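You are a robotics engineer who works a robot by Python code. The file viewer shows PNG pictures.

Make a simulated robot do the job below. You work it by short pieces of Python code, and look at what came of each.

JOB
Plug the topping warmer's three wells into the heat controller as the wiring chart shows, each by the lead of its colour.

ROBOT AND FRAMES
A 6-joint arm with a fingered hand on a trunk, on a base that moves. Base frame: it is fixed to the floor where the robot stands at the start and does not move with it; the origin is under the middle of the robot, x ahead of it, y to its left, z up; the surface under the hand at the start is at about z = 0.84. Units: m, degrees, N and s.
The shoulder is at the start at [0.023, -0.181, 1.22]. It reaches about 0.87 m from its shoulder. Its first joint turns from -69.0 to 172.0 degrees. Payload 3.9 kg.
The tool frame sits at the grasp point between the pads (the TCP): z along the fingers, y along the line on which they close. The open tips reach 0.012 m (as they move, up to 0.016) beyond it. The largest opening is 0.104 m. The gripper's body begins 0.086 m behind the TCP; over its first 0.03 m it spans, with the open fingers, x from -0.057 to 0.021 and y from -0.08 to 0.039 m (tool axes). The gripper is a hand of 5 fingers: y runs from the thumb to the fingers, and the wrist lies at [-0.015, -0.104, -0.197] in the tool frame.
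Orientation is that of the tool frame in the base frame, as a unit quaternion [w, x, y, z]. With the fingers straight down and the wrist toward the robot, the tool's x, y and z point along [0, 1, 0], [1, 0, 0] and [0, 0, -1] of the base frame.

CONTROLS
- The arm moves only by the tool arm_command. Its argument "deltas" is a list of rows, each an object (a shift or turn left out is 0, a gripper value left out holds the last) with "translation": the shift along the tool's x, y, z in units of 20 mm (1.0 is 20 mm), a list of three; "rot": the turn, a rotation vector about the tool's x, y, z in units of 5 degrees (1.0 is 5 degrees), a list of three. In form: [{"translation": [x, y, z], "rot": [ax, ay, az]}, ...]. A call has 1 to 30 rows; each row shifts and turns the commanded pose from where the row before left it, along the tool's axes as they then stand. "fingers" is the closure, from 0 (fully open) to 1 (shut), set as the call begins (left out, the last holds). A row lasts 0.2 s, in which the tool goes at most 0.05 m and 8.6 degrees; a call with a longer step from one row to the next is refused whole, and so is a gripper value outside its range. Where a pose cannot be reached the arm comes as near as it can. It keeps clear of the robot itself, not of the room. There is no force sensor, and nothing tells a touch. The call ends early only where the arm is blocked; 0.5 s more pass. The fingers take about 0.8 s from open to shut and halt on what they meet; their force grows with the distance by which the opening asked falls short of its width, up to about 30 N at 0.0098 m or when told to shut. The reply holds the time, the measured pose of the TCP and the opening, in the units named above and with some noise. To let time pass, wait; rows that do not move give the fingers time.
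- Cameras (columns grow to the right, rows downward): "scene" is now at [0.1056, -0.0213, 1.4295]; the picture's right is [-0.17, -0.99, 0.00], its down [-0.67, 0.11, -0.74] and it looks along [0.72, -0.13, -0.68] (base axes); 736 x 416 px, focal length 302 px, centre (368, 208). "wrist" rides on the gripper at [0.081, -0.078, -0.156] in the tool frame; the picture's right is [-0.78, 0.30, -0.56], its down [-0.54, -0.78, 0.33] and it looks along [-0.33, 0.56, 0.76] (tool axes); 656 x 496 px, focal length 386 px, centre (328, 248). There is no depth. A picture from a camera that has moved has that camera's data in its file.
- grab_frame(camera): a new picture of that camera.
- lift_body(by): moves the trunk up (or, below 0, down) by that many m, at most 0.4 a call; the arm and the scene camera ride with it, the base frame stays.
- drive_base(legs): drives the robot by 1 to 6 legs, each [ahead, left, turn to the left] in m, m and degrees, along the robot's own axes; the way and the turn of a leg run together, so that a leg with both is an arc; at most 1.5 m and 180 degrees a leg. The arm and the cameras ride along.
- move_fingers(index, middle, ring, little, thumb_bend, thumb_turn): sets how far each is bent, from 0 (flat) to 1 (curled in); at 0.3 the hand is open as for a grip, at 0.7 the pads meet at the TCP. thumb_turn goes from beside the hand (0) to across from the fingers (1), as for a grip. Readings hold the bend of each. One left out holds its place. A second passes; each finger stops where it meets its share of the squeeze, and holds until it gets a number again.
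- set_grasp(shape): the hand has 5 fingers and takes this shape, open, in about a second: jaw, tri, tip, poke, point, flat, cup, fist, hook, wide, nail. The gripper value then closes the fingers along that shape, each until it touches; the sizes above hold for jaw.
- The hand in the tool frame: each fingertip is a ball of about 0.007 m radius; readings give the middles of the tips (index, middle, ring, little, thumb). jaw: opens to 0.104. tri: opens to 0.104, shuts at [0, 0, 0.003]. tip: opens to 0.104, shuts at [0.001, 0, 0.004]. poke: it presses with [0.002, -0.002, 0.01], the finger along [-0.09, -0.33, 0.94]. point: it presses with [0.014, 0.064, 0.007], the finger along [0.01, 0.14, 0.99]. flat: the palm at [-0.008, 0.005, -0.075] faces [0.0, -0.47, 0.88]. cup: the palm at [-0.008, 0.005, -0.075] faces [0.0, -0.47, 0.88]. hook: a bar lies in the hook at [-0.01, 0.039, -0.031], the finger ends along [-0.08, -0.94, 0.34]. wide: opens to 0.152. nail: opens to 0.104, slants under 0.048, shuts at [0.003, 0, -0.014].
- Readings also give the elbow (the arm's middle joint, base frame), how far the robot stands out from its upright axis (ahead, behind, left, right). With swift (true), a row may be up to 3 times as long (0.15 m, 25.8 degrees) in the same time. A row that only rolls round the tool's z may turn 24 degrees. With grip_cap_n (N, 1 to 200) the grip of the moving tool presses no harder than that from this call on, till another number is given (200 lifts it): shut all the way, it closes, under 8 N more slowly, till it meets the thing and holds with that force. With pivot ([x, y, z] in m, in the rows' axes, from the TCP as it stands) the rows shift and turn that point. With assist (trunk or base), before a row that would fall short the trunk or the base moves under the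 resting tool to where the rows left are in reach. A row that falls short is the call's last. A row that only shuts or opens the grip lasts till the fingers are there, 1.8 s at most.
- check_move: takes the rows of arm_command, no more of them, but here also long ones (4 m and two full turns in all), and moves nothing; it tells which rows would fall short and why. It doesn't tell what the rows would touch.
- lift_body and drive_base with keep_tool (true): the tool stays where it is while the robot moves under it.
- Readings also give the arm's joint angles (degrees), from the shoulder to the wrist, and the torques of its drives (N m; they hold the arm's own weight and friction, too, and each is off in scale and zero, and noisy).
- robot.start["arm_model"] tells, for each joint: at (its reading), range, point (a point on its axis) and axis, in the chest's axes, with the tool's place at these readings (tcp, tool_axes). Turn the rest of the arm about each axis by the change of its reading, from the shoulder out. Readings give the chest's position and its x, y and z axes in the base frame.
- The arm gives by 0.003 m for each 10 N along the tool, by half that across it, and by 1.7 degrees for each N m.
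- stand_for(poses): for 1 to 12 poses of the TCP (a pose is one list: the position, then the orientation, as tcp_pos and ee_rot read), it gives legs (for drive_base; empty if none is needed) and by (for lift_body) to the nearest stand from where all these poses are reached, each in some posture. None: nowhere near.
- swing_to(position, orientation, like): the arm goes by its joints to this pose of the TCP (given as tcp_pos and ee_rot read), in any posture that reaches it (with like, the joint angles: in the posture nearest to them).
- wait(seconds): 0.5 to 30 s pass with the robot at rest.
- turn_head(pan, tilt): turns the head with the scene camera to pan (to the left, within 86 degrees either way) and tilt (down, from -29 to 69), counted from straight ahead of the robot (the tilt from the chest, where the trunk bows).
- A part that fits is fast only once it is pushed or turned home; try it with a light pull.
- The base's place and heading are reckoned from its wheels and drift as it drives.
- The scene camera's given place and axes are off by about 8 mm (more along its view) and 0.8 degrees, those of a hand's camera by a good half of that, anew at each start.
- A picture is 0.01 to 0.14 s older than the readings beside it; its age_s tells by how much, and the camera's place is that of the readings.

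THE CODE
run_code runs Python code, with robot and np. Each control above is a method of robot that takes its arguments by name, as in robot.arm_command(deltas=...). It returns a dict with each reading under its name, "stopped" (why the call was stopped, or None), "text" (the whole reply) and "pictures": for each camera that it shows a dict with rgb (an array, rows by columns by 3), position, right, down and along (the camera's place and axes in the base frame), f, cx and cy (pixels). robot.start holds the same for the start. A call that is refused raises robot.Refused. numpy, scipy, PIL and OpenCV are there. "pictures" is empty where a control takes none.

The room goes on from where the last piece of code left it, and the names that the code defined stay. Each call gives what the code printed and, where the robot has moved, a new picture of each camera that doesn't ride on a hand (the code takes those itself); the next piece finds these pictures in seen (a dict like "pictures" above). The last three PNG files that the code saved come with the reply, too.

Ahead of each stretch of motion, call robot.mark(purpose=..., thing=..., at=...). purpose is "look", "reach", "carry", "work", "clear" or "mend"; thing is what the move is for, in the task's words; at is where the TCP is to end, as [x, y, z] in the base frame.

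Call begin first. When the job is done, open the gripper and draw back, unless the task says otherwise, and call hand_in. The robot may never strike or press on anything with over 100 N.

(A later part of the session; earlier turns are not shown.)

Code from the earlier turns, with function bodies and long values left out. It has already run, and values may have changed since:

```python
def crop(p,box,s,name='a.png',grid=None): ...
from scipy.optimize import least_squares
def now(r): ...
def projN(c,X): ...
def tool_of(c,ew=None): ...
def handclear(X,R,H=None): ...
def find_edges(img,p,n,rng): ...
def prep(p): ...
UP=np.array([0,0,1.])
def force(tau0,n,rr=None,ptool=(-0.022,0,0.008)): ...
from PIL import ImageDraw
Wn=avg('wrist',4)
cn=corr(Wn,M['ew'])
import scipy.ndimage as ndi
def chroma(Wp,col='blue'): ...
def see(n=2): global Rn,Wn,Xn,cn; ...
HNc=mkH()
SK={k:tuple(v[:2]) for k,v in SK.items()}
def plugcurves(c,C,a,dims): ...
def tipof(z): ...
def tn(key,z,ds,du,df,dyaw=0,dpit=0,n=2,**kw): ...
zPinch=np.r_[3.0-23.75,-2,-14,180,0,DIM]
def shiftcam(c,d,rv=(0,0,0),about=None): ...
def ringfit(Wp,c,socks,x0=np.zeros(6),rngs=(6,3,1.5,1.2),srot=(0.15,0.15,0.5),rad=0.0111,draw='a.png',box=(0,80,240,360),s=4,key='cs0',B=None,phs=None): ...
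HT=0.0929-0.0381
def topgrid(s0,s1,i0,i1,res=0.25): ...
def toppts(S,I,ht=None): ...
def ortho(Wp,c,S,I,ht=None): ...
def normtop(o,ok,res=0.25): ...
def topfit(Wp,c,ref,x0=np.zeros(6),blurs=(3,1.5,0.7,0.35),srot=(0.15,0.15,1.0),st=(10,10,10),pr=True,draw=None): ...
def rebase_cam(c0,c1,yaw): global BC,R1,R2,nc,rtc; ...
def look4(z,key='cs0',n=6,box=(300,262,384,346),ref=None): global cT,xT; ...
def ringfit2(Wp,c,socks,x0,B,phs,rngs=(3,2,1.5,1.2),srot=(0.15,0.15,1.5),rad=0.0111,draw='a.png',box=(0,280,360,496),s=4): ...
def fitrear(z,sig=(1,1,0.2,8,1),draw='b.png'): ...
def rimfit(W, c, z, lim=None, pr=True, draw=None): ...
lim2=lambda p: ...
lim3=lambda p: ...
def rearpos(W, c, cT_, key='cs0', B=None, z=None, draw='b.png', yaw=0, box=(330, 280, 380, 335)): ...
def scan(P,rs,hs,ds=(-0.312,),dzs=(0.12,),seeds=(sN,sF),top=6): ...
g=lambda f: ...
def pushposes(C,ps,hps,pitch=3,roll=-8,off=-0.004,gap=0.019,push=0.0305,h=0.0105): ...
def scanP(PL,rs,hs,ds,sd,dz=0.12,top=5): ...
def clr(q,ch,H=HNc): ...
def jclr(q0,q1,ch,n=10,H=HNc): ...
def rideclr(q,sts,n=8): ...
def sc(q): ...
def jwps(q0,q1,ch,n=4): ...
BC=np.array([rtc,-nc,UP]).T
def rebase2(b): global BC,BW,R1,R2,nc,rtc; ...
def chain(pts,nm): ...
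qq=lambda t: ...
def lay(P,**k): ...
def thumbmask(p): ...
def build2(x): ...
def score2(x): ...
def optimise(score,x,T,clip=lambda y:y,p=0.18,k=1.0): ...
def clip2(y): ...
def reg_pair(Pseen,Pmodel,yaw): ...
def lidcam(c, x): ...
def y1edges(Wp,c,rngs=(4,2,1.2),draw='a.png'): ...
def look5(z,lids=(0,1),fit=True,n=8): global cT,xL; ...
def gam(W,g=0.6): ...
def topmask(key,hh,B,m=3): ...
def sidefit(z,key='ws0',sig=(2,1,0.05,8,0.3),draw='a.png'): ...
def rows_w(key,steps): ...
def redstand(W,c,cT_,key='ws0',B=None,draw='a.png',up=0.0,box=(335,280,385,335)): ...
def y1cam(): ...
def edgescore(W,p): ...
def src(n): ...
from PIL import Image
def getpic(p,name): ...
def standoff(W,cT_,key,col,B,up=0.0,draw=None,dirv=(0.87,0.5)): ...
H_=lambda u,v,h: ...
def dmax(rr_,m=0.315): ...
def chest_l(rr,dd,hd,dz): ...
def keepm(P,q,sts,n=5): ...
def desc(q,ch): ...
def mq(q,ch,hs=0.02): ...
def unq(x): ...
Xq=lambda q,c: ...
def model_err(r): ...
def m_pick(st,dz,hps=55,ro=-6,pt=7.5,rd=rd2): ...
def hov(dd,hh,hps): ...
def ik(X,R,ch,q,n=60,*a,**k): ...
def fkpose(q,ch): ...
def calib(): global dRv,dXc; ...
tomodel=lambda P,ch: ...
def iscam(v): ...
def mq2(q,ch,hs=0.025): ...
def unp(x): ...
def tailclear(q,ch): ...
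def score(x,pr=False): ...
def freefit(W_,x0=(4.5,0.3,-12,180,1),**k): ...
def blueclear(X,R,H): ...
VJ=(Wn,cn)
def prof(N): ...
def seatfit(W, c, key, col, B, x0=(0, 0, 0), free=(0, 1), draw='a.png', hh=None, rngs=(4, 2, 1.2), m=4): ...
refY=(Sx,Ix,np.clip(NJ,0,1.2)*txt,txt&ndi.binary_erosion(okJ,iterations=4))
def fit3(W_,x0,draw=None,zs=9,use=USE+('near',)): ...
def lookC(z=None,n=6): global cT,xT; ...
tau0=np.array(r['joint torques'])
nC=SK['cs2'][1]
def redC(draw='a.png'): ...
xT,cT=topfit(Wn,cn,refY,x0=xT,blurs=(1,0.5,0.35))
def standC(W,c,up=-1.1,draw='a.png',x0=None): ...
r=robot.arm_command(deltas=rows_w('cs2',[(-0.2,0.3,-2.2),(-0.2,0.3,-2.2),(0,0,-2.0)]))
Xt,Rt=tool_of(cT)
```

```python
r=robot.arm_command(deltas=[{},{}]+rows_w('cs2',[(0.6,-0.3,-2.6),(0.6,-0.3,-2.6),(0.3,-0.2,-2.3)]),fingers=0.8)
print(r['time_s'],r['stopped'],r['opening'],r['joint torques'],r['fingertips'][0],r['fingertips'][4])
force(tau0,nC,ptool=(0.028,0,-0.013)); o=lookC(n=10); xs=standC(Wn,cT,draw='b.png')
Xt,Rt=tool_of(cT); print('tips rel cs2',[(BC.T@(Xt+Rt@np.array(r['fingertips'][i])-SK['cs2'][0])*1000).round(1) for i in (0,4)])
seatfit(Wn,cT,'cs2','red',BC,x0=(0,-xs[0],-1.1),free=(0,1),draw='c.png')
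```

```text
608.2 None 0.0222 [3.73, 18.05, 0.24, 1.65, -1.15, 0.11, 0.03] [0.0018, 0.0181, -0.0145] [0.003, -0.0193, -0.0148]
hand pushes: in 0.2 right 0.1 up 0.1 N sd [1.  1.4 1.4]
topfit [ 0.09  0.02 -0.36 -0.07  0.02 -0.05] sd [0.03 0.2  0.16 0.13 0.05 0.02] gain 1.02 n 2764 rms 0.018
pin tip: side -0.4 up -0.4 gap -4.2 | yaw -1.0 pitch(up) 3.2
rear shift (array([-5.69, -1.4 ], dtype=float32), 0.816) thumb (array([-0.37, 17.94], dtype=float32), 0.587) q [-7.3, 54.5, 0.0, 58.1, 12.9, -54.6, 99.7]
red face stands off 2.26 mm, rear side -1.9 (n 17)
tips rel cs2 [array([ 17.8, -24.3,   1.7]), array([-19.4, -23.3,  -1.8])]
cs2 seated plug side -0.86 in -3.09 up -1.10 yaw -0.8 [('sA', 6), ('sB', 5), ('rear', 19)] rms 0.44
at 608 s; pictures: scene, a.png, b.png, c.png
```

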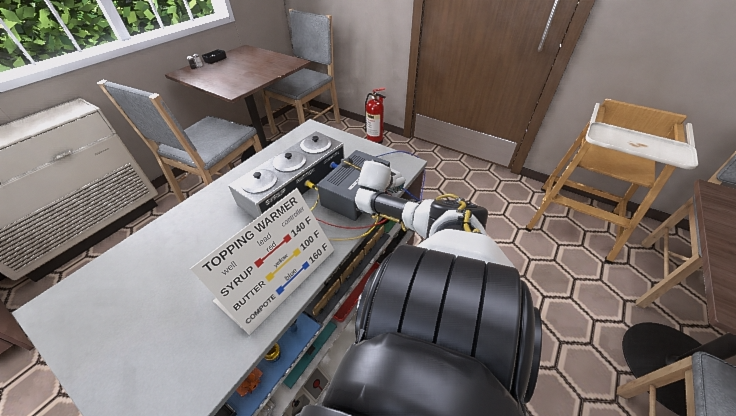

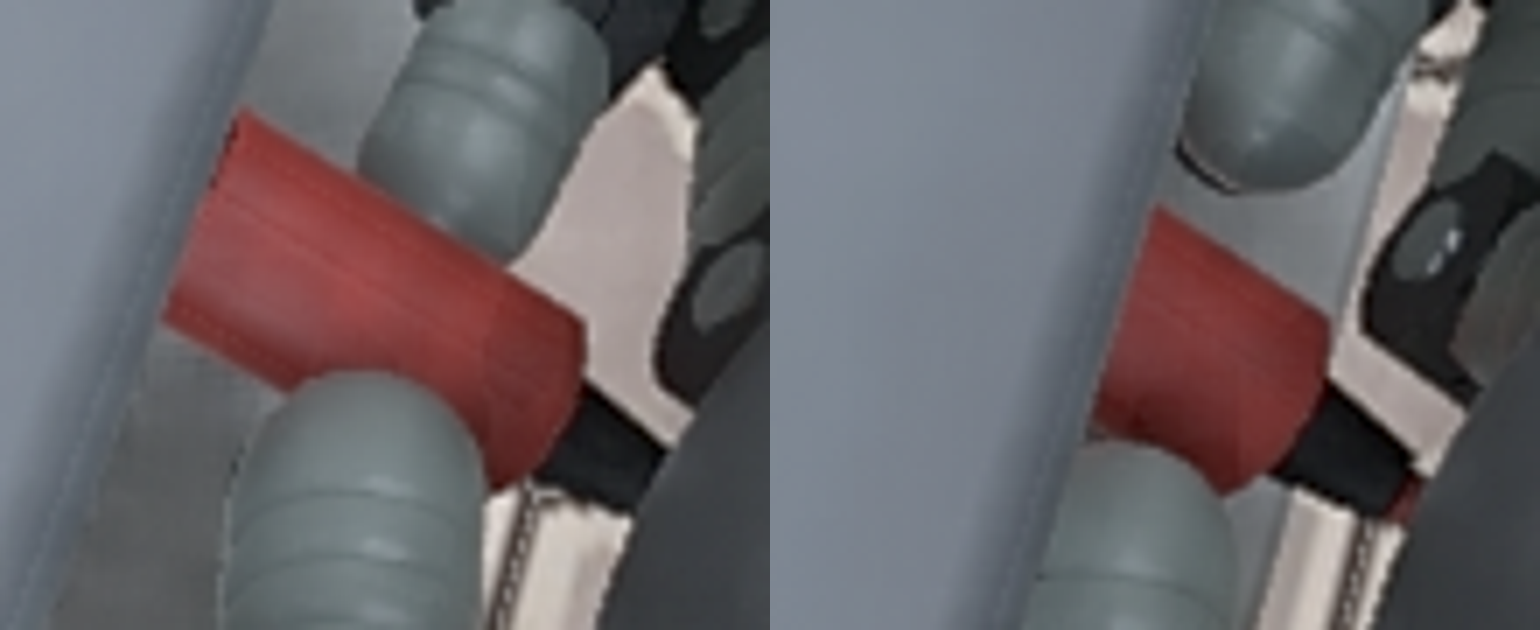

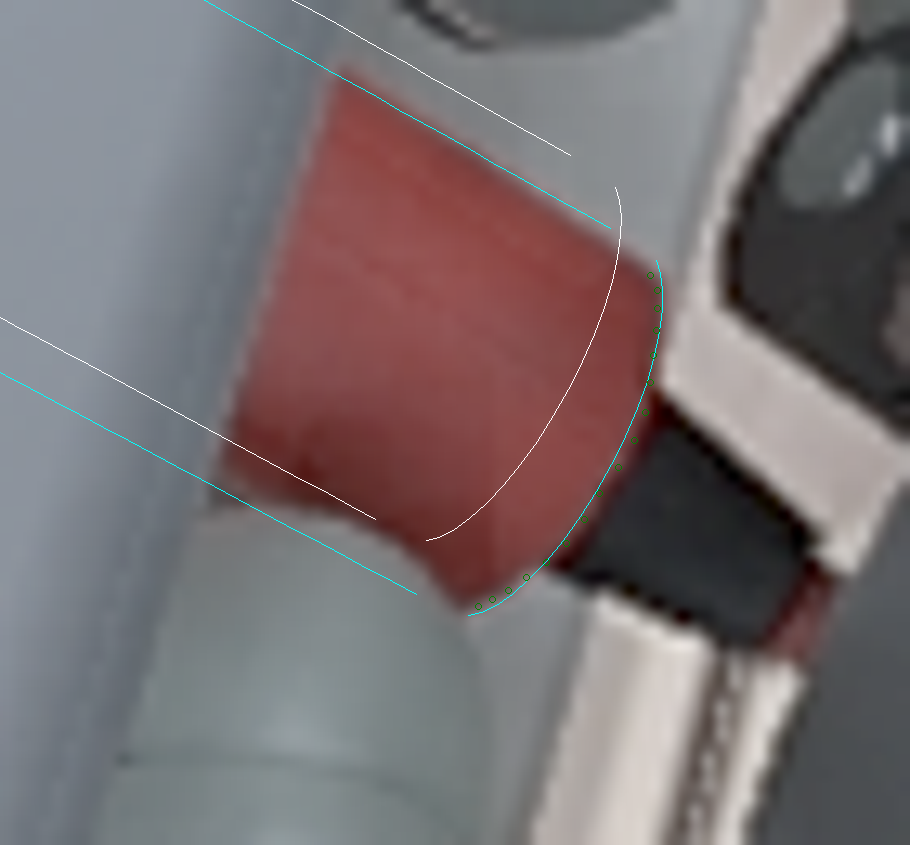

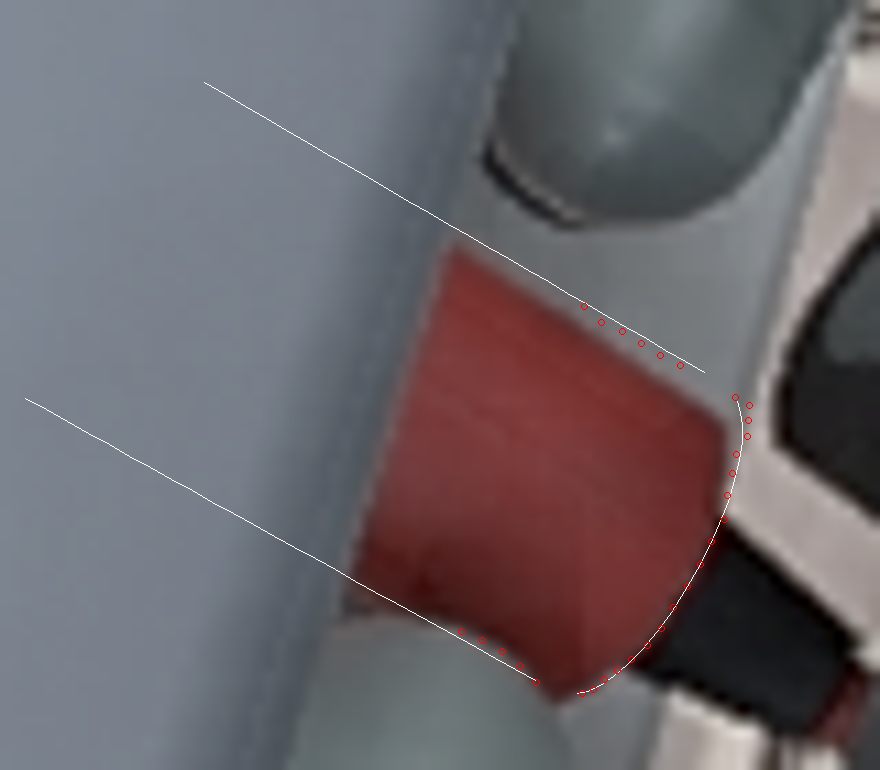

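```python
robot.mark(purpose='work',thing='red plug pressed home in the 140 F socket',at=list(map(float,now(r)[0]-nC*0.003)))
tau0=np.array(r['joint torques'])
r=robot.arm_command(deltas=[{},{},{}]+rows_w('cs2',[(0.3,0,2.2),(0.3,0,2.2),(0,0,2.0),(0,0,1.6)]),fingers=1.0,grip_cap_n=12)
print(r['time_s'],r['stopped'],r['opening'],r['joint torques'],r['fingertips'][0],r['fingertips'][4])
force(tau0,nC,ptool=(0.028,0,-0.013)); o=lookC(n=10); xs=standC(Wn,cT,draw='b.png')
Xt,Rt=tool_of(cT); print('tips rel cs2',[(BC.T@(Xt+Rt@np.array(r['fingertips'][i])-SK['cs2'][0])*1000).round(1) for i in (0,4)])
```

```text
610.6 None 0.0087 [7.99, 17.84, 0.27, 3.85, -1.45, 1.99, 0.15] [0.0028, 0.0103, -0.0133] [0.0012, -0.0137, -0.0152]
hand pushes: in 10.1 right 2.8 up -3.0 N sd [1.  1.5 1.4]
topfit [ 0.3  -0.5  -0.6  -0.06 -0.   -0.1 ] sd [0.03 0.2  0.16 0.13 0.05 0.02] gain 0.99 n 2764 rms 0.020
pin tip: side 1.6 up -0.6 gap -7.0 | yaw -1.2 pitch(up) 3.1
rear shift (array([-0.44, -1.31], dtype=float32), 0.883) thumb fail q [-4.1, 53.4, 0.0, 55.4, 11.9, -54.5, 97.6]
red face stands off 0.96 mm, rear side -0.9 (n 12)
tips rel cs2 [array([ 12.1, -20.4,  -0.3]), array([-12. , -22.2,  -1.1])]
at 611 s; pictures: scene, a.png, b.png
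```

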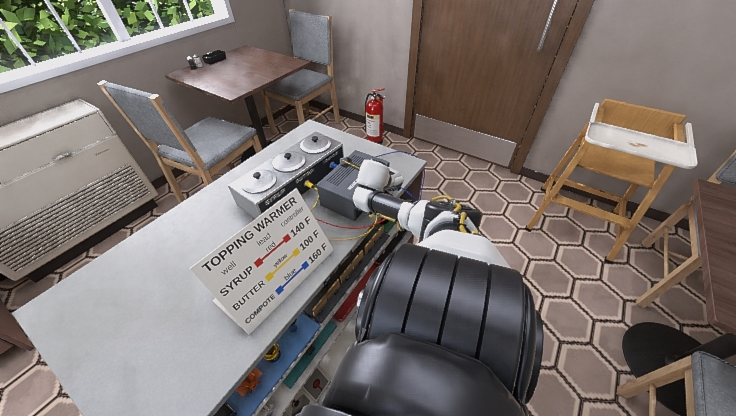

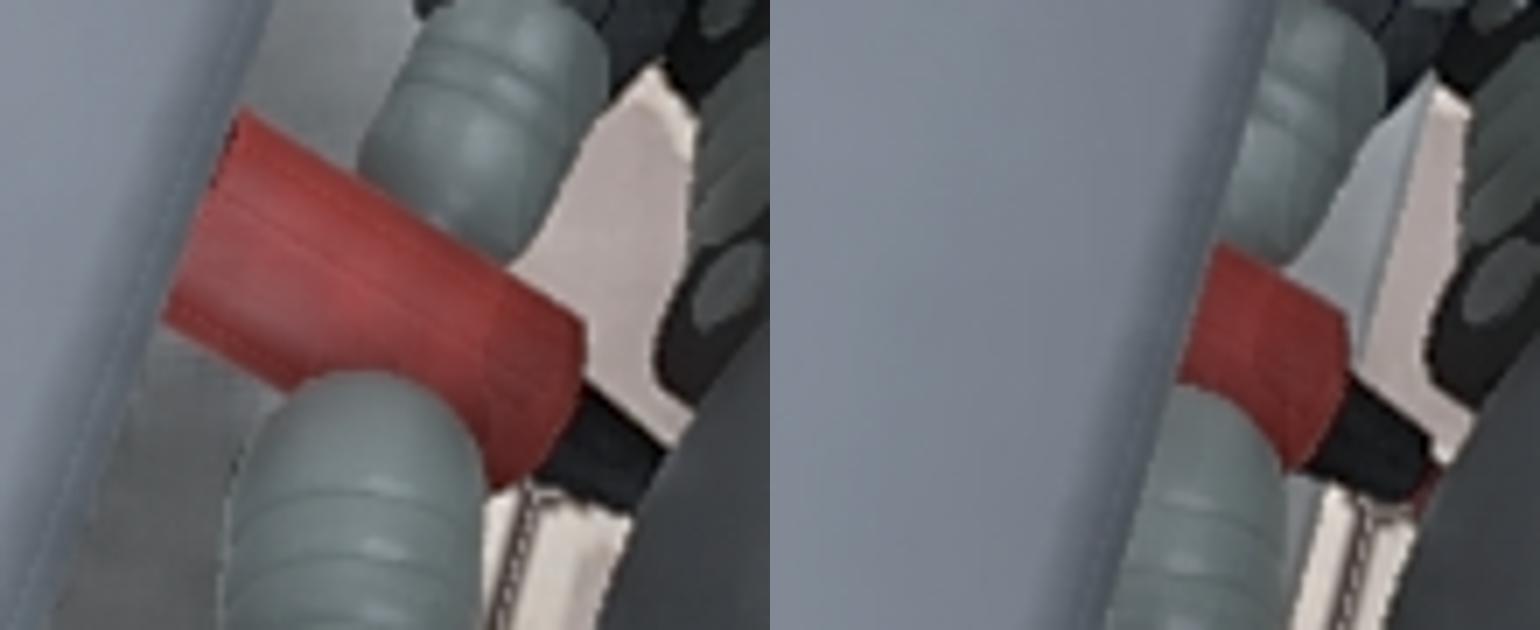

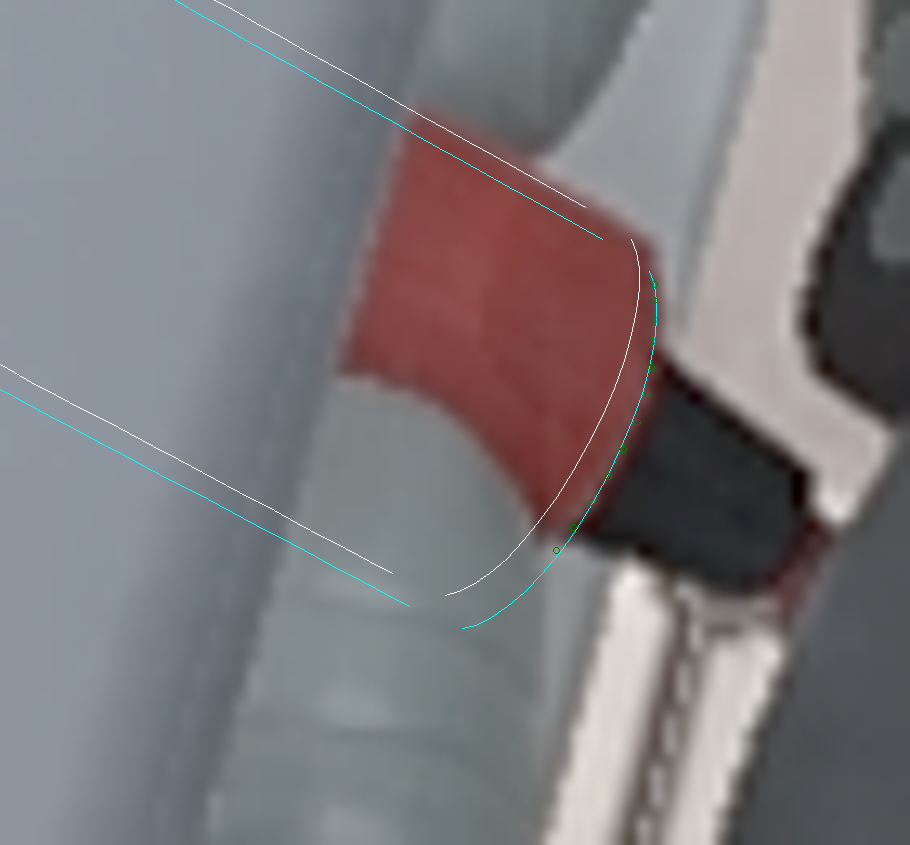

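```python
def stand2(W,c,key,col,x0,up=-1.1,draw='a.png',B=None,hh=None,use=('rear','sA','sB'),excl=None,pr=True):
    # edges by the colour channel's own ratio (sharp), fit stand-off and side of the rear
    B=BC if B is None else B; S,n=SK[key]; dm=np.r_[7.35,14,0.05,2.7,10]; im=prep(W); x=np.array(x0,float)
    cv=lambda x:plugcurves(c,S+n*(0.014+x[0]/1000)+B[:,0]*x[1]/1000+UP*up/1000,-n,dm)
    ed=projN(c,np.array([S+UP*((HT if hh is None else hh)-0.002)+B[:,0]*t+n*0.0006 for t in (-0.02,0.02)])); nn=np.array([-(ed[1]-ed[0])[1],(ed[1]-ed[0])[0]]); nn/=np.linalg.norm(nn); nn*=np.sign((projN(c,(S+n*0.1)[None])[0]-ed[0])@nn)
    ch=ndi.gaussian_filter(chroma(W,col),0.5); ctr=lambda x:projN(c,(S+n*(0.02+x[0]/1000))[None])[0]
    for rg in (2.5,1.8,1.3):
        E=[]
        for k in use:
            p=projN(c,cv(x)[k]); t=np.gradient(p,axis=0); t/=np.linalg.norm(t,axis=1)[:,None]; n_=np.c_[-t[:,1],t[:,0]]; n_*=np.sign(((p-ctr(x))*n_).sum(1))[:,None]; q,st=find_edges(im,p,n_,rg)
            f=lambda s:ndi.map_coordinates(ch,(q+s*n_-0.5).T[::-1],order=1)
            ok=(st>4)&((p-ed[0])@nn>2)&(f(-2)-f(2.5)>12)
            if k!='rear': ok&=np.arange(len(p))<9
            if excl is not None: ok&=~excl(p)
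            E.append((k,ok,q,n_))
        s=least_squares(lambda x:np.concatenate([((projN(c,cv(x)[k])-q)*n_).sum(1)[ok]/0.4 for k,ok,q,n_ in E]),x+1e-3,loss='soft_l1'); x=s.x
    if pr: print(key,col,'stands off %.2f, rear side %.2f'%tuple(x),[(k,int(ok.sum())) for k,ok,q,n_ in E],'rms %.2f'%(0.4*np.sqrt(np.mean(s.fun**2))))
    if draw:
        u=projN(c,(S+n*0.026)[None])[0].astype(int); box=(u[0]-35,u[1]-32,u[0]+35,u[1]+33); sc=13
        I_=Image.fromarray((255*(W['rgb']/255.)**0.55).astype(np.uint8)).crop(box).resize((70*sc,65*sc),Image.BICUBIC); d=ImageDraw.Draw(I_); o=np.array(box[:2])
        for k,ok,q,n_ in E:
            d.line([tuple(v) for v in (projN(c,cv(x)[k])-o)*sc],fill='cyan')
            for a,b in (q[ok]-o)*sc: d.ellipse((a-3,b-3,a+3,b+3),outline='yellow')
        d.line([tuple(v) for v in (projN(c,cv([0,x[1]])['rear'])-o)*sc],fill='white'); I_.save(draw)
    return x
cJ=topfit(VJ[0],VJ[1],refY,x0=np.r_[0,0,-0.9,0,0,0],blurs=(2,1,0.5,0.35),pr=False)[1]
stand2(VJ[0],cJ,'cs3','blue',(0,0),draw='b.png')
see(12); xT,cT=topfit(Wn,cn,refY,x0=xT,blurs=(1,0.5,0.35))
thumbex=lambda p:(p[:,1]>318)&(p[:,0]<347)
xs=stand2(Wn,cT,'cs2','red',(0.9,0.4),use=('rear','sA','sB'),excl=thumbex)
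```

```text
cs3 blue stands off -0.00, rear side -0.11 [('rear', 19), ('sA', 9), ('sB', 9)] rms 0.27
topfit [ 0.31 -0.5  -0.59 -0.06  0.   -0.1 ] sd [0.03 0.2  0.16 0.13 0.05 0.02] gain 1.00 n 2764 rms 0.020
cs2 red stands off 1.20, rear side 0.02 [('rear', 13), ('sA', 5), ('sB', 0)] rms 0.27
at 611 s; pictures: b.png, a.png
```

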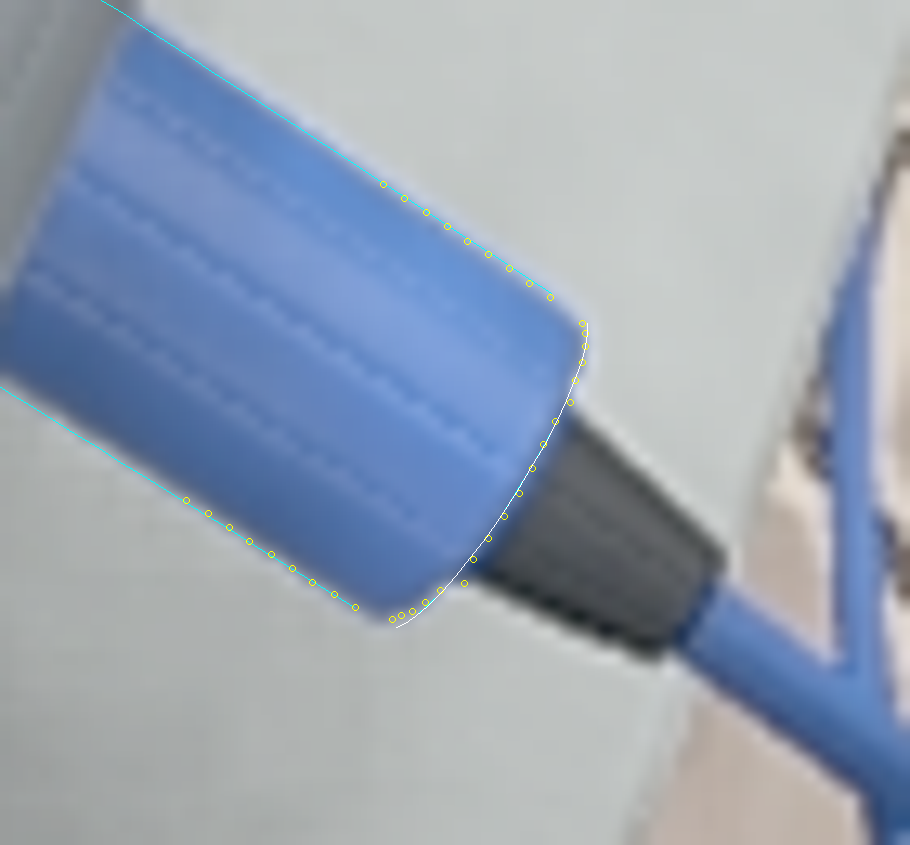

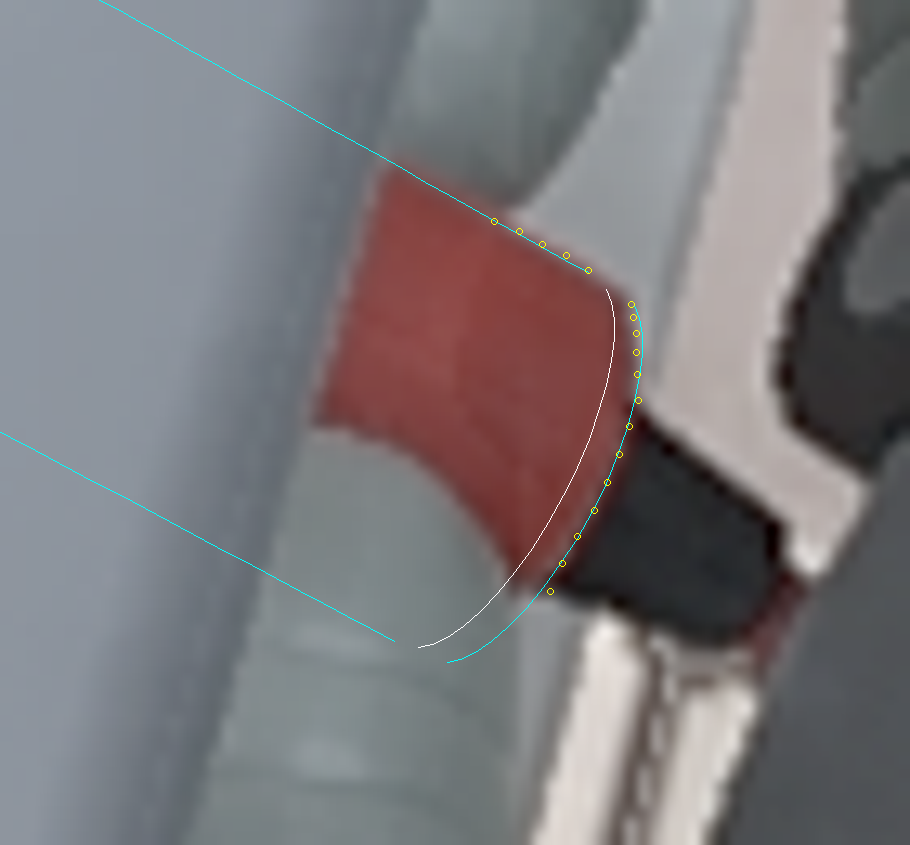

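```python
Wref=Wn
r=robot.arm_command(deltas=rows_w('cs2',[(-0.2,0.2,1.3),(-0.2,0.2,1.2)])+[{}])
print(r['time_s'],r['stopped'],r['opening'],r['joint torques'],r['fingertips'][0],r['fingertips'][4])
force(tau0,nC,ptool=(0.028,0,-0.013)); o=lookC(n=12); xs=stand2(Wn,cT,'cs2','red',(0.6,0.2),excl=thumbex,draw='b.png')
Xt,Rt=tool_of(cT); print('tips rel cs2',[(BC.T@(Xt+Rt@np.array(r['fingertips'][i])-SK['cs2'][0])*1000).round(1) for i in (0,4)])
```

```text
611.4 None 0.0088 [8.9, 17.93, 0.18, 4.61, -1.43, 2.52, 0.18] [0.0028, 0.0103, -0.0133] [0.0012, -0.0125, -0.0147]
hand pushes: in 12.9 right 3.2 up -4.0 N sd [1.  1.5 1.4]
topfit [ 0.12 -0.44 -0.53  0.03 -0.01 -0.01] sd [0.03 0.19 0.16 0.12 0.05 0.02] gain 1.00 n 2764 rms 0.019
pin tip: side 1.0 up -0.2 gap -8.7 | yaw -1.3 pitch(up) 3.0
rear shift (array([1.09, 0.53], dtype=float32), 0.974) thumb (array([4.56, 2.48], dtype=float32), 0.846) q [-3.4, 53.2, 0.0, 55.0, 11.6, -54.6, 97.3]
cs2 red stands off 0.09, rear side -0.07 [('rear', 13), ('sA', 3), ('sB', 0)] rms 0.17
tips rel cs2 [array([ 11.4, -18.8,   0.1]), array([-11.4, -20.5,  -1.1])]
at 611 s; pictures: scene, a.png, b.png
```

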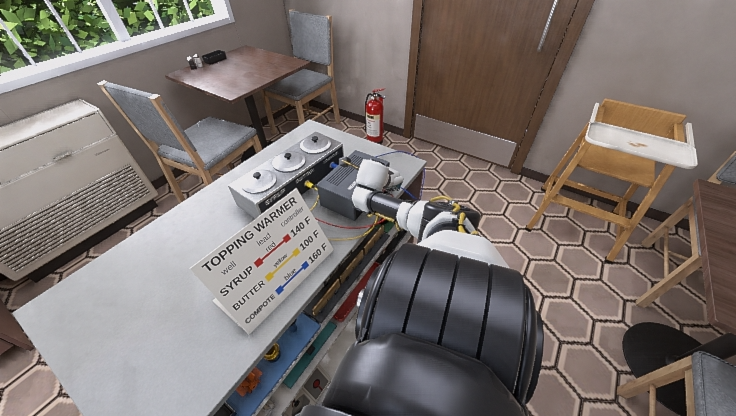

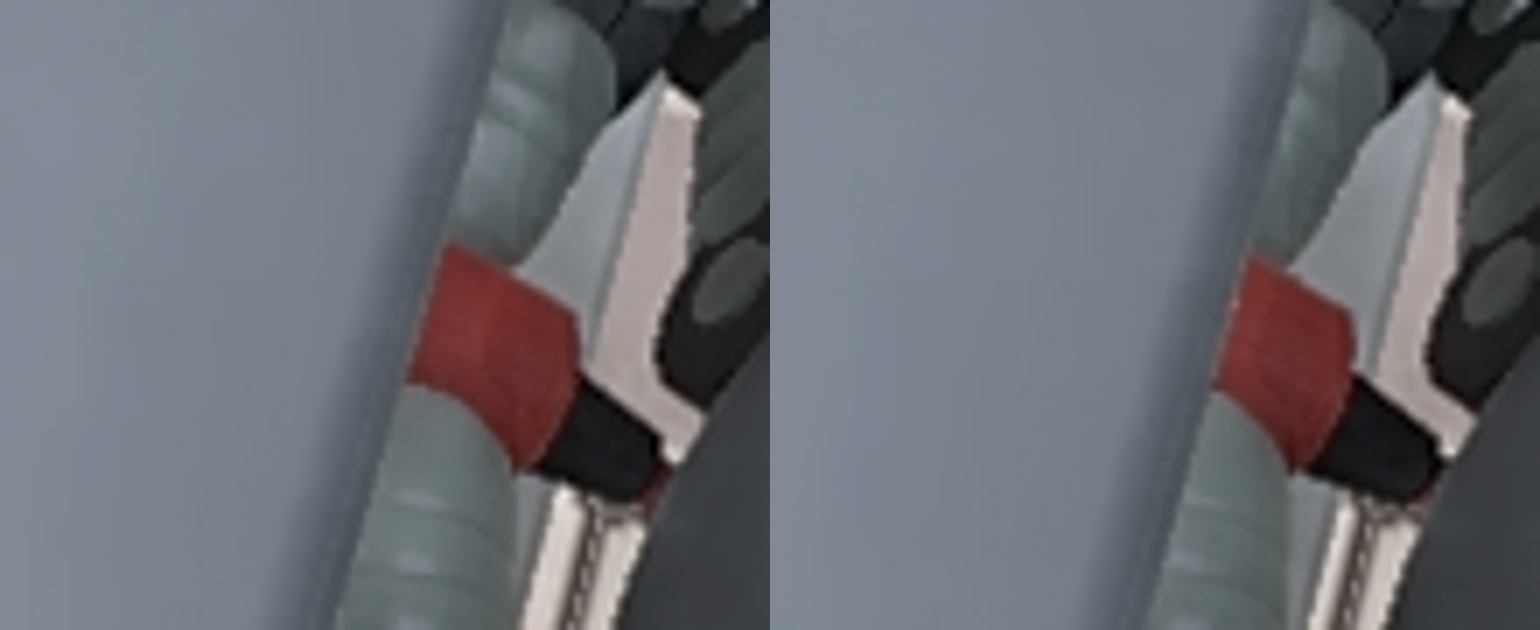

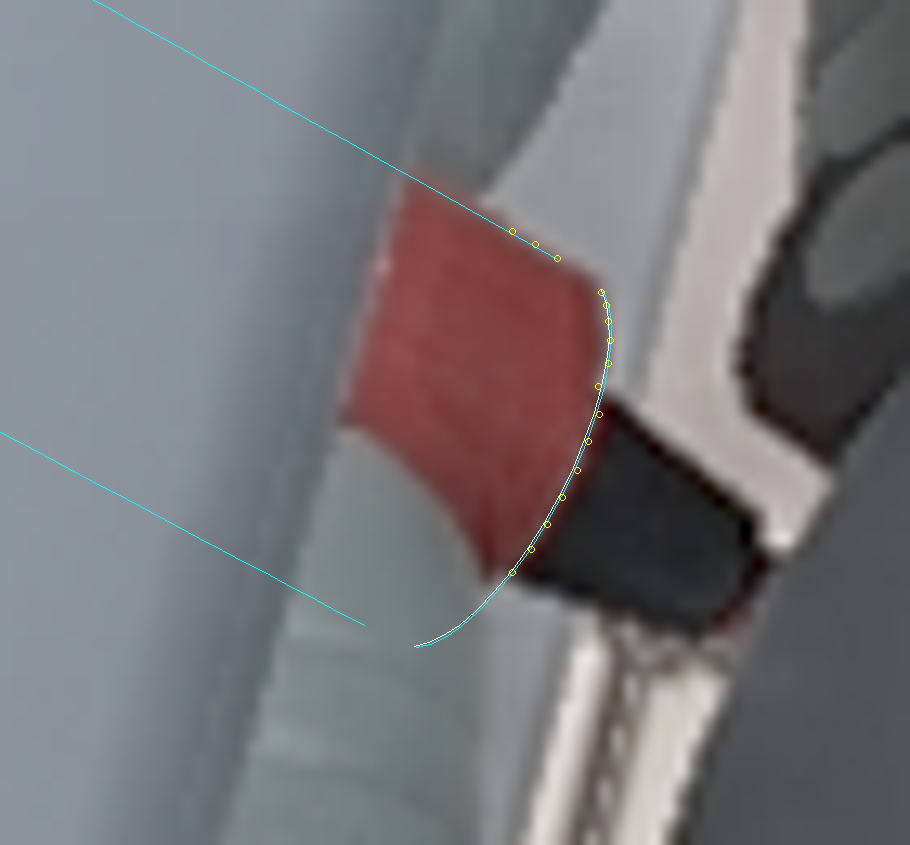

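```python
Wref=Wn
r=robot.arm_command(deltas=rows_w('cs2',[(-0.1,0.1,1.5)])+[{}])
print(r['time_s'],r['stopped'],r['opening'],r['joint torques'],r['fingertips'][0],r['fingertips'][4])
force(tau0,nC,ptool=(0.028,0,-0.013)); o=lookC(n=12); xs=stand2(Wn,cT,'cs2','red',(0.0,0.0),excl=thumbex,draw='b.png')
Xt,Rt=tool_of(cT); print('tips rel cs2',[(BC.T@(Xt+Rt@np.array(r['fingertips'][i])-SK['cs2'][0])*1000).round(1) for i in (0,4)])
```

```text
611.9 None 0.009 [9.0, 17.37, 0.28, 4.5, -1.42, 2.56, 0.16] [0.0028, 0.0103, -0.0133] [0.0012, -0.0125, -0.0147]
hand pushes: in 13.3 right 3.5 up -4.7 N sd [1.  1.5 1.4]
topfit [ 0.4  -0.43 -0.39  0.03  0.01 -0.02] sd [0.03 0.19 0.16 0.12 0.05 0.02] gain 1.00 n 2764 rms 0.018
pin tip: side 1.3 up -0.4 gap -9.0 | yaw -1.3 pitch(up) 3.0
rear shift (array([ 0.57, -0.06], dtype=float32), 0.99) thumb (array([1.54, 0.35], dtype=float32), 0.942) q [-3.1, 53.0, 0.0, 54.6, 11.4, -54.5, 97.0]
cs2 red stands off 0.06, rear side 0.28 [('rear', 14), ('sA', 3), ('sB', 0)] rms 0.28
tips rel cs2 [array([ 11.7, -18.4,   0. ]), array([-11.1, -20.2,  -1.2])]
at 612 s; pictures: scene, a.png, b.png
```

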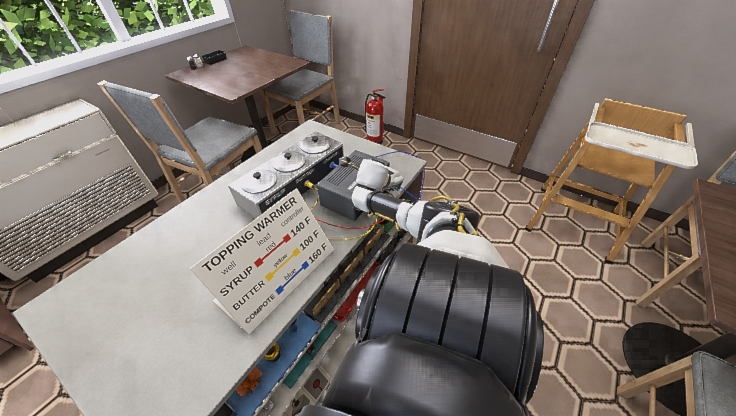

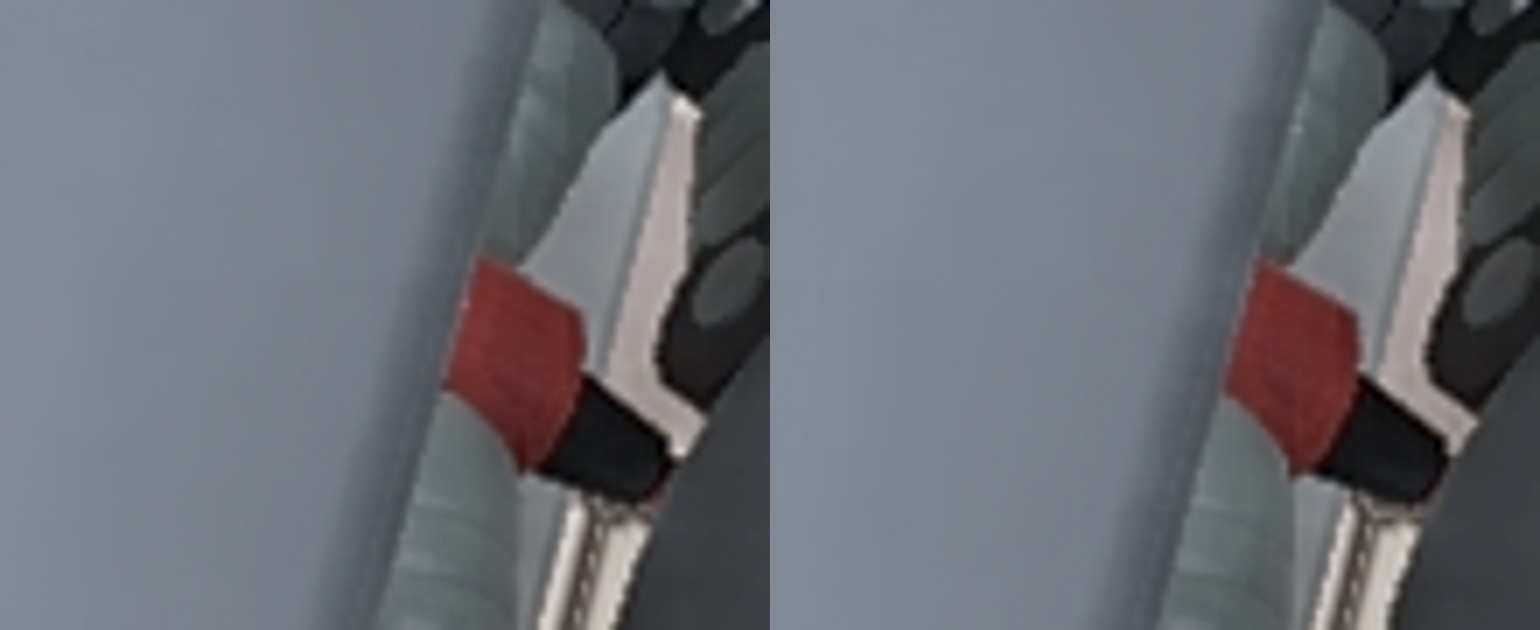

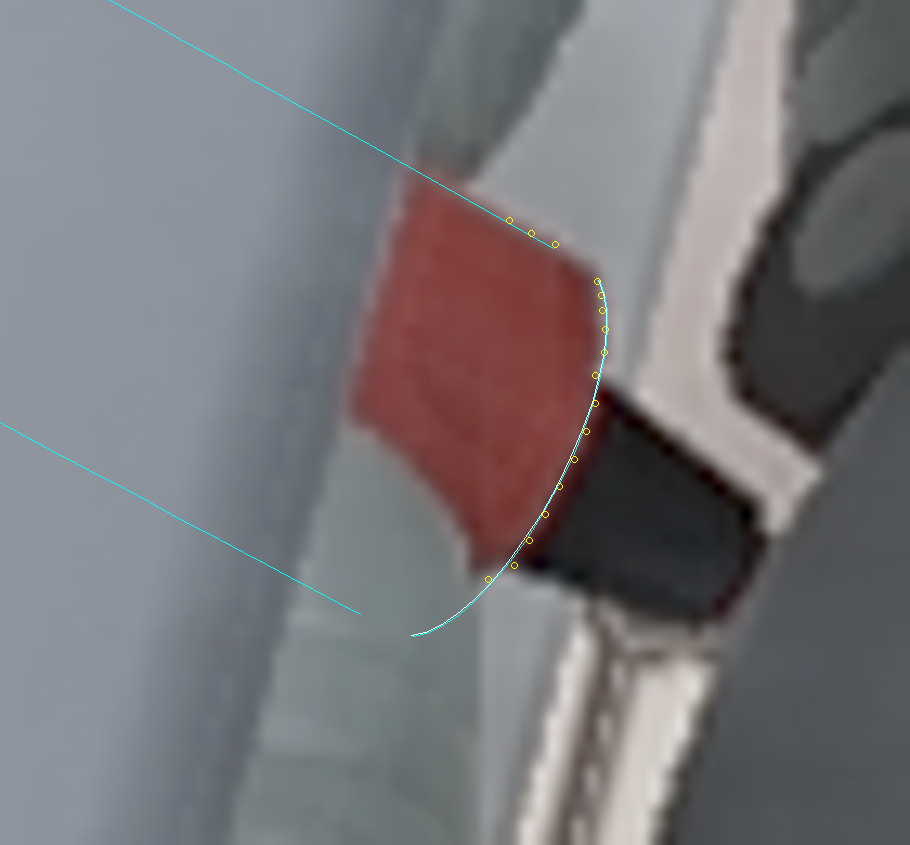

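```python
Wref=Wn
robot.mark(purpose='work',thing='light pull on the red plug in the 140 F socket',at=list(map(float,now(r)[0]+nC*0.003)))
r=robot.arm_command(deltas=rows_w('cs2',[(0.2,0,-3.2),(0.2,-0.2,-3.2),(0.2,-0.2,-3.0)]))
print(r['time_s'],r['stopped'],r['opening'],r['joint torques'],r['fingertips'][0],r['fingertips'][4])
force(tau0,nC,ptool=(0.028,0,-0.013)); o=lookC(n=12); xs=stand2(Wn,cT,'cs2','red',(0.2,0.0),excl=thumbex,draw='b.png')
Xt,Rt=tool_of(cT); print('tips rel cs2',[(BC.T@(Xt+Rt@np.array(r['fingertips'][i])-SK['cs2'][0])*1000).round(1) for i in (0,4)])
```

```text
612.9 None 0.009 [3.96, 18.65, 0.27, 1.33, -1.25, 0.37, 0.04] [0.0028, 0.0103, -0.0133] [0.0035, -0.0144, -0.0147]
hand pushes: in 2.0 right 2.3 up -1.5 N sd [1.1 1.5 1.5]
topfit [ 0.3  -0.13 -0.26 -0.08 -0.03 -0.03] sd [0.03 0.2  0.16 0.13 0.05 0.02] gain 0.98 n 2764 rms 0.017
pin tip: side 0.7 up -0.3 gap -7.4 | yaw -0.9 pitch(up) 3.3
rear shift (array([-2.74, -1.18], dtype=float32), 0.937) thumb (array([-7.23, -2.29], dtype=float32), 0.837) q [-5.8, 54.1, 0.0, 56.6, 12.5, -54.1, 98.6]
cs2 red stands off -0.08, rear side -0.29 [('rear', 13), ('sA', 4), ('sB', 0)] rms 0.23
tips rel cs2 [array([ 11.4, -20. ,  -0.1]), array([-13.3, -19.6,  -1.2])]
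at 613 s; pictures: scene, a.png, b.png
```

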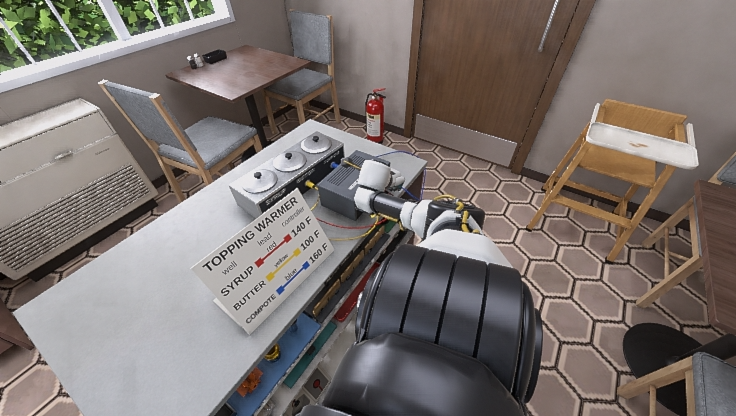

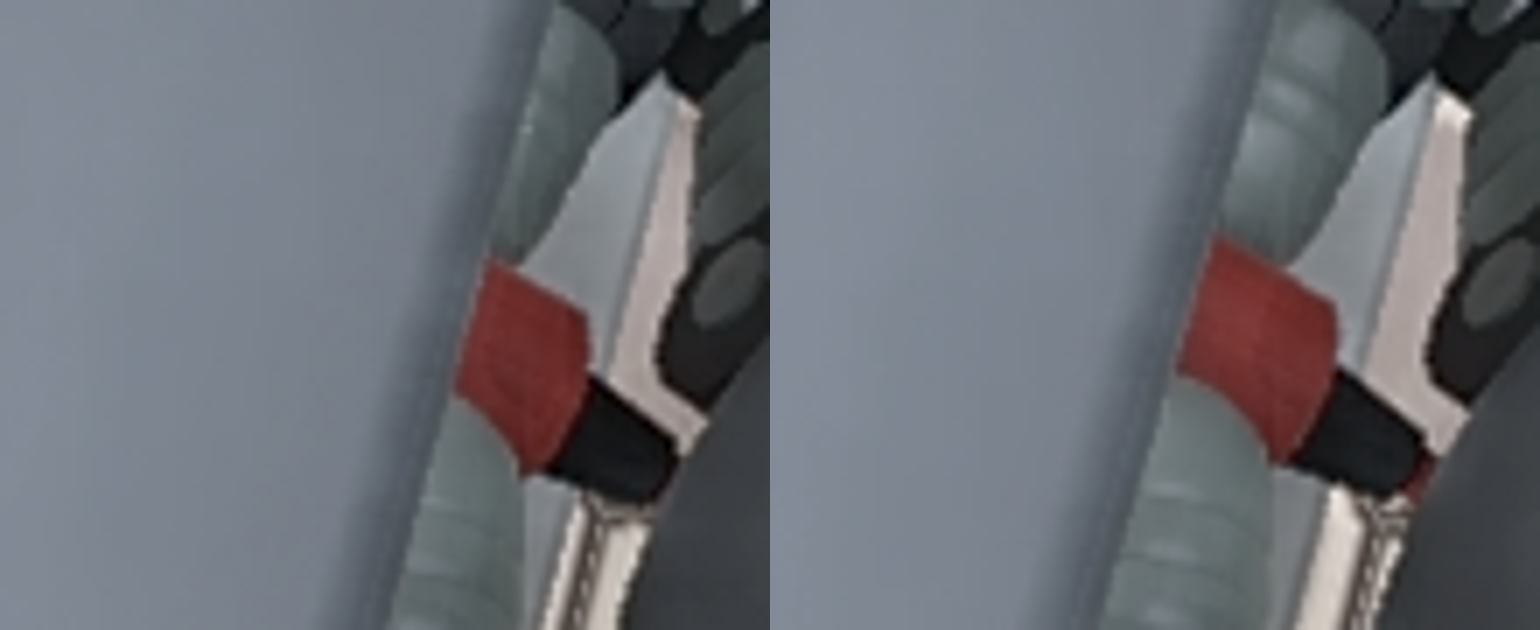

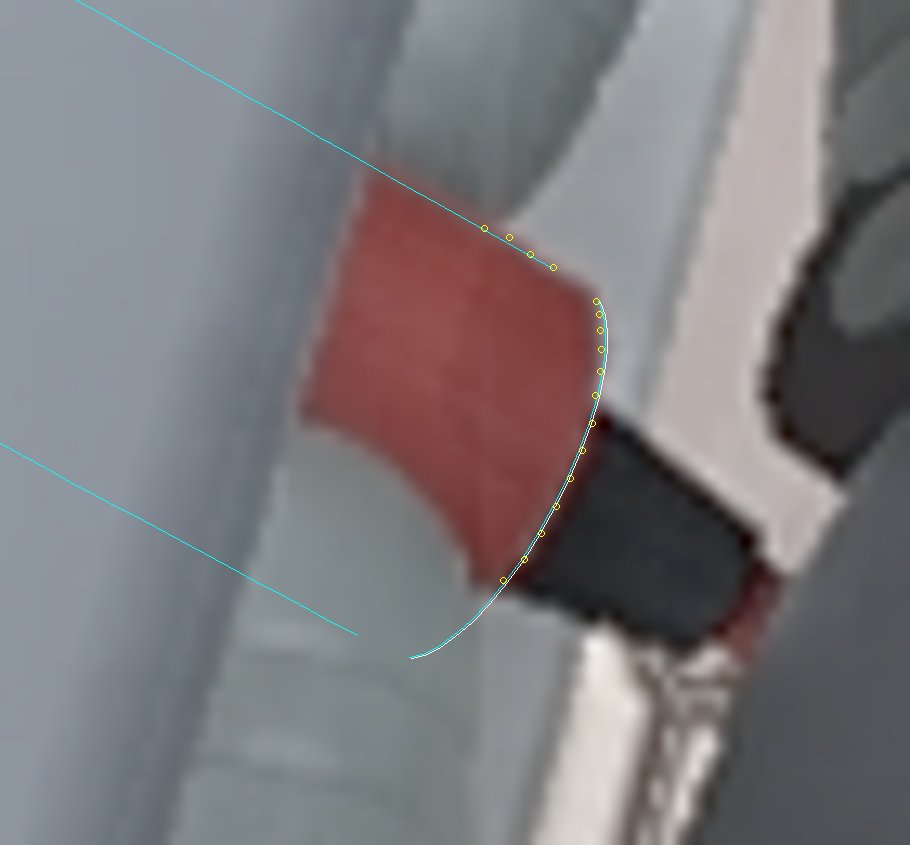

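```python
r=robot.arm_command(deltas=rows_w('cs2',[(-0.2,0,-2.1),(-0.2,0,-2.1)]))
print(r['time_s'],r['stopped'],r['opening'],r['joint torques'],r['fingertips'][0],r['fingertips'][4])
force(tau0,nC,ptool=(0.028,0,-0.013)); o=lookC(n=12); xs=stand2(Wn,cT,'cs2','red',(0.2,0.0),excl=thumbex,draw='b.png')
Xt,Rt=tool_of(cT); print('tips rel cs2',[(BC.T@(Xt+Rt@np.array(r['fingertips'][i])-SK['cs2'][0])*1000).round(1) for i in (0,4)])
```

```text
613.6 None 0.009 [1.87, 17.72, 0.16, 0.27, -1.01, -1.07, -0.02] [0.0028, 0.0103, -0.0133] [0.0042, -0.0143, -0.0152]
hand pushes: in -6.3 right -1.5 up 2.2 N sd [1.1 1.5 1.5]
topfit [ 0.69  0.3   0.24 -0.04 -0.03 -0.06] sd [0.03 0.19 0.16 0.12 0.05 0.02] gain 1.02 n 2764 rms 0.019
pin tip: side 0.6 up -0.0 gap -6.1 | yaw -0.8 pitch(up) 3.4
rear shift (array([-5.13, -2.01], dtype=float32), 0.906) thumb (array([-11.67,  -8.32], dtype=float32), 0.631) q [-7.1, 54.6, 0.0, 57.7, 13.0, -54.1, 99.4]
cs2 red stands off 0.08, rear side -0.50 [('rear', 11), ('sA', 5), ('sB', 0)] rms 0.13
tips rel cs2 [array([ 11.3, -21.3,   0.2]), array([-13.4, -20.3,  -0.4])]
at 614 s; pictures: scene, a.png, b.png
```

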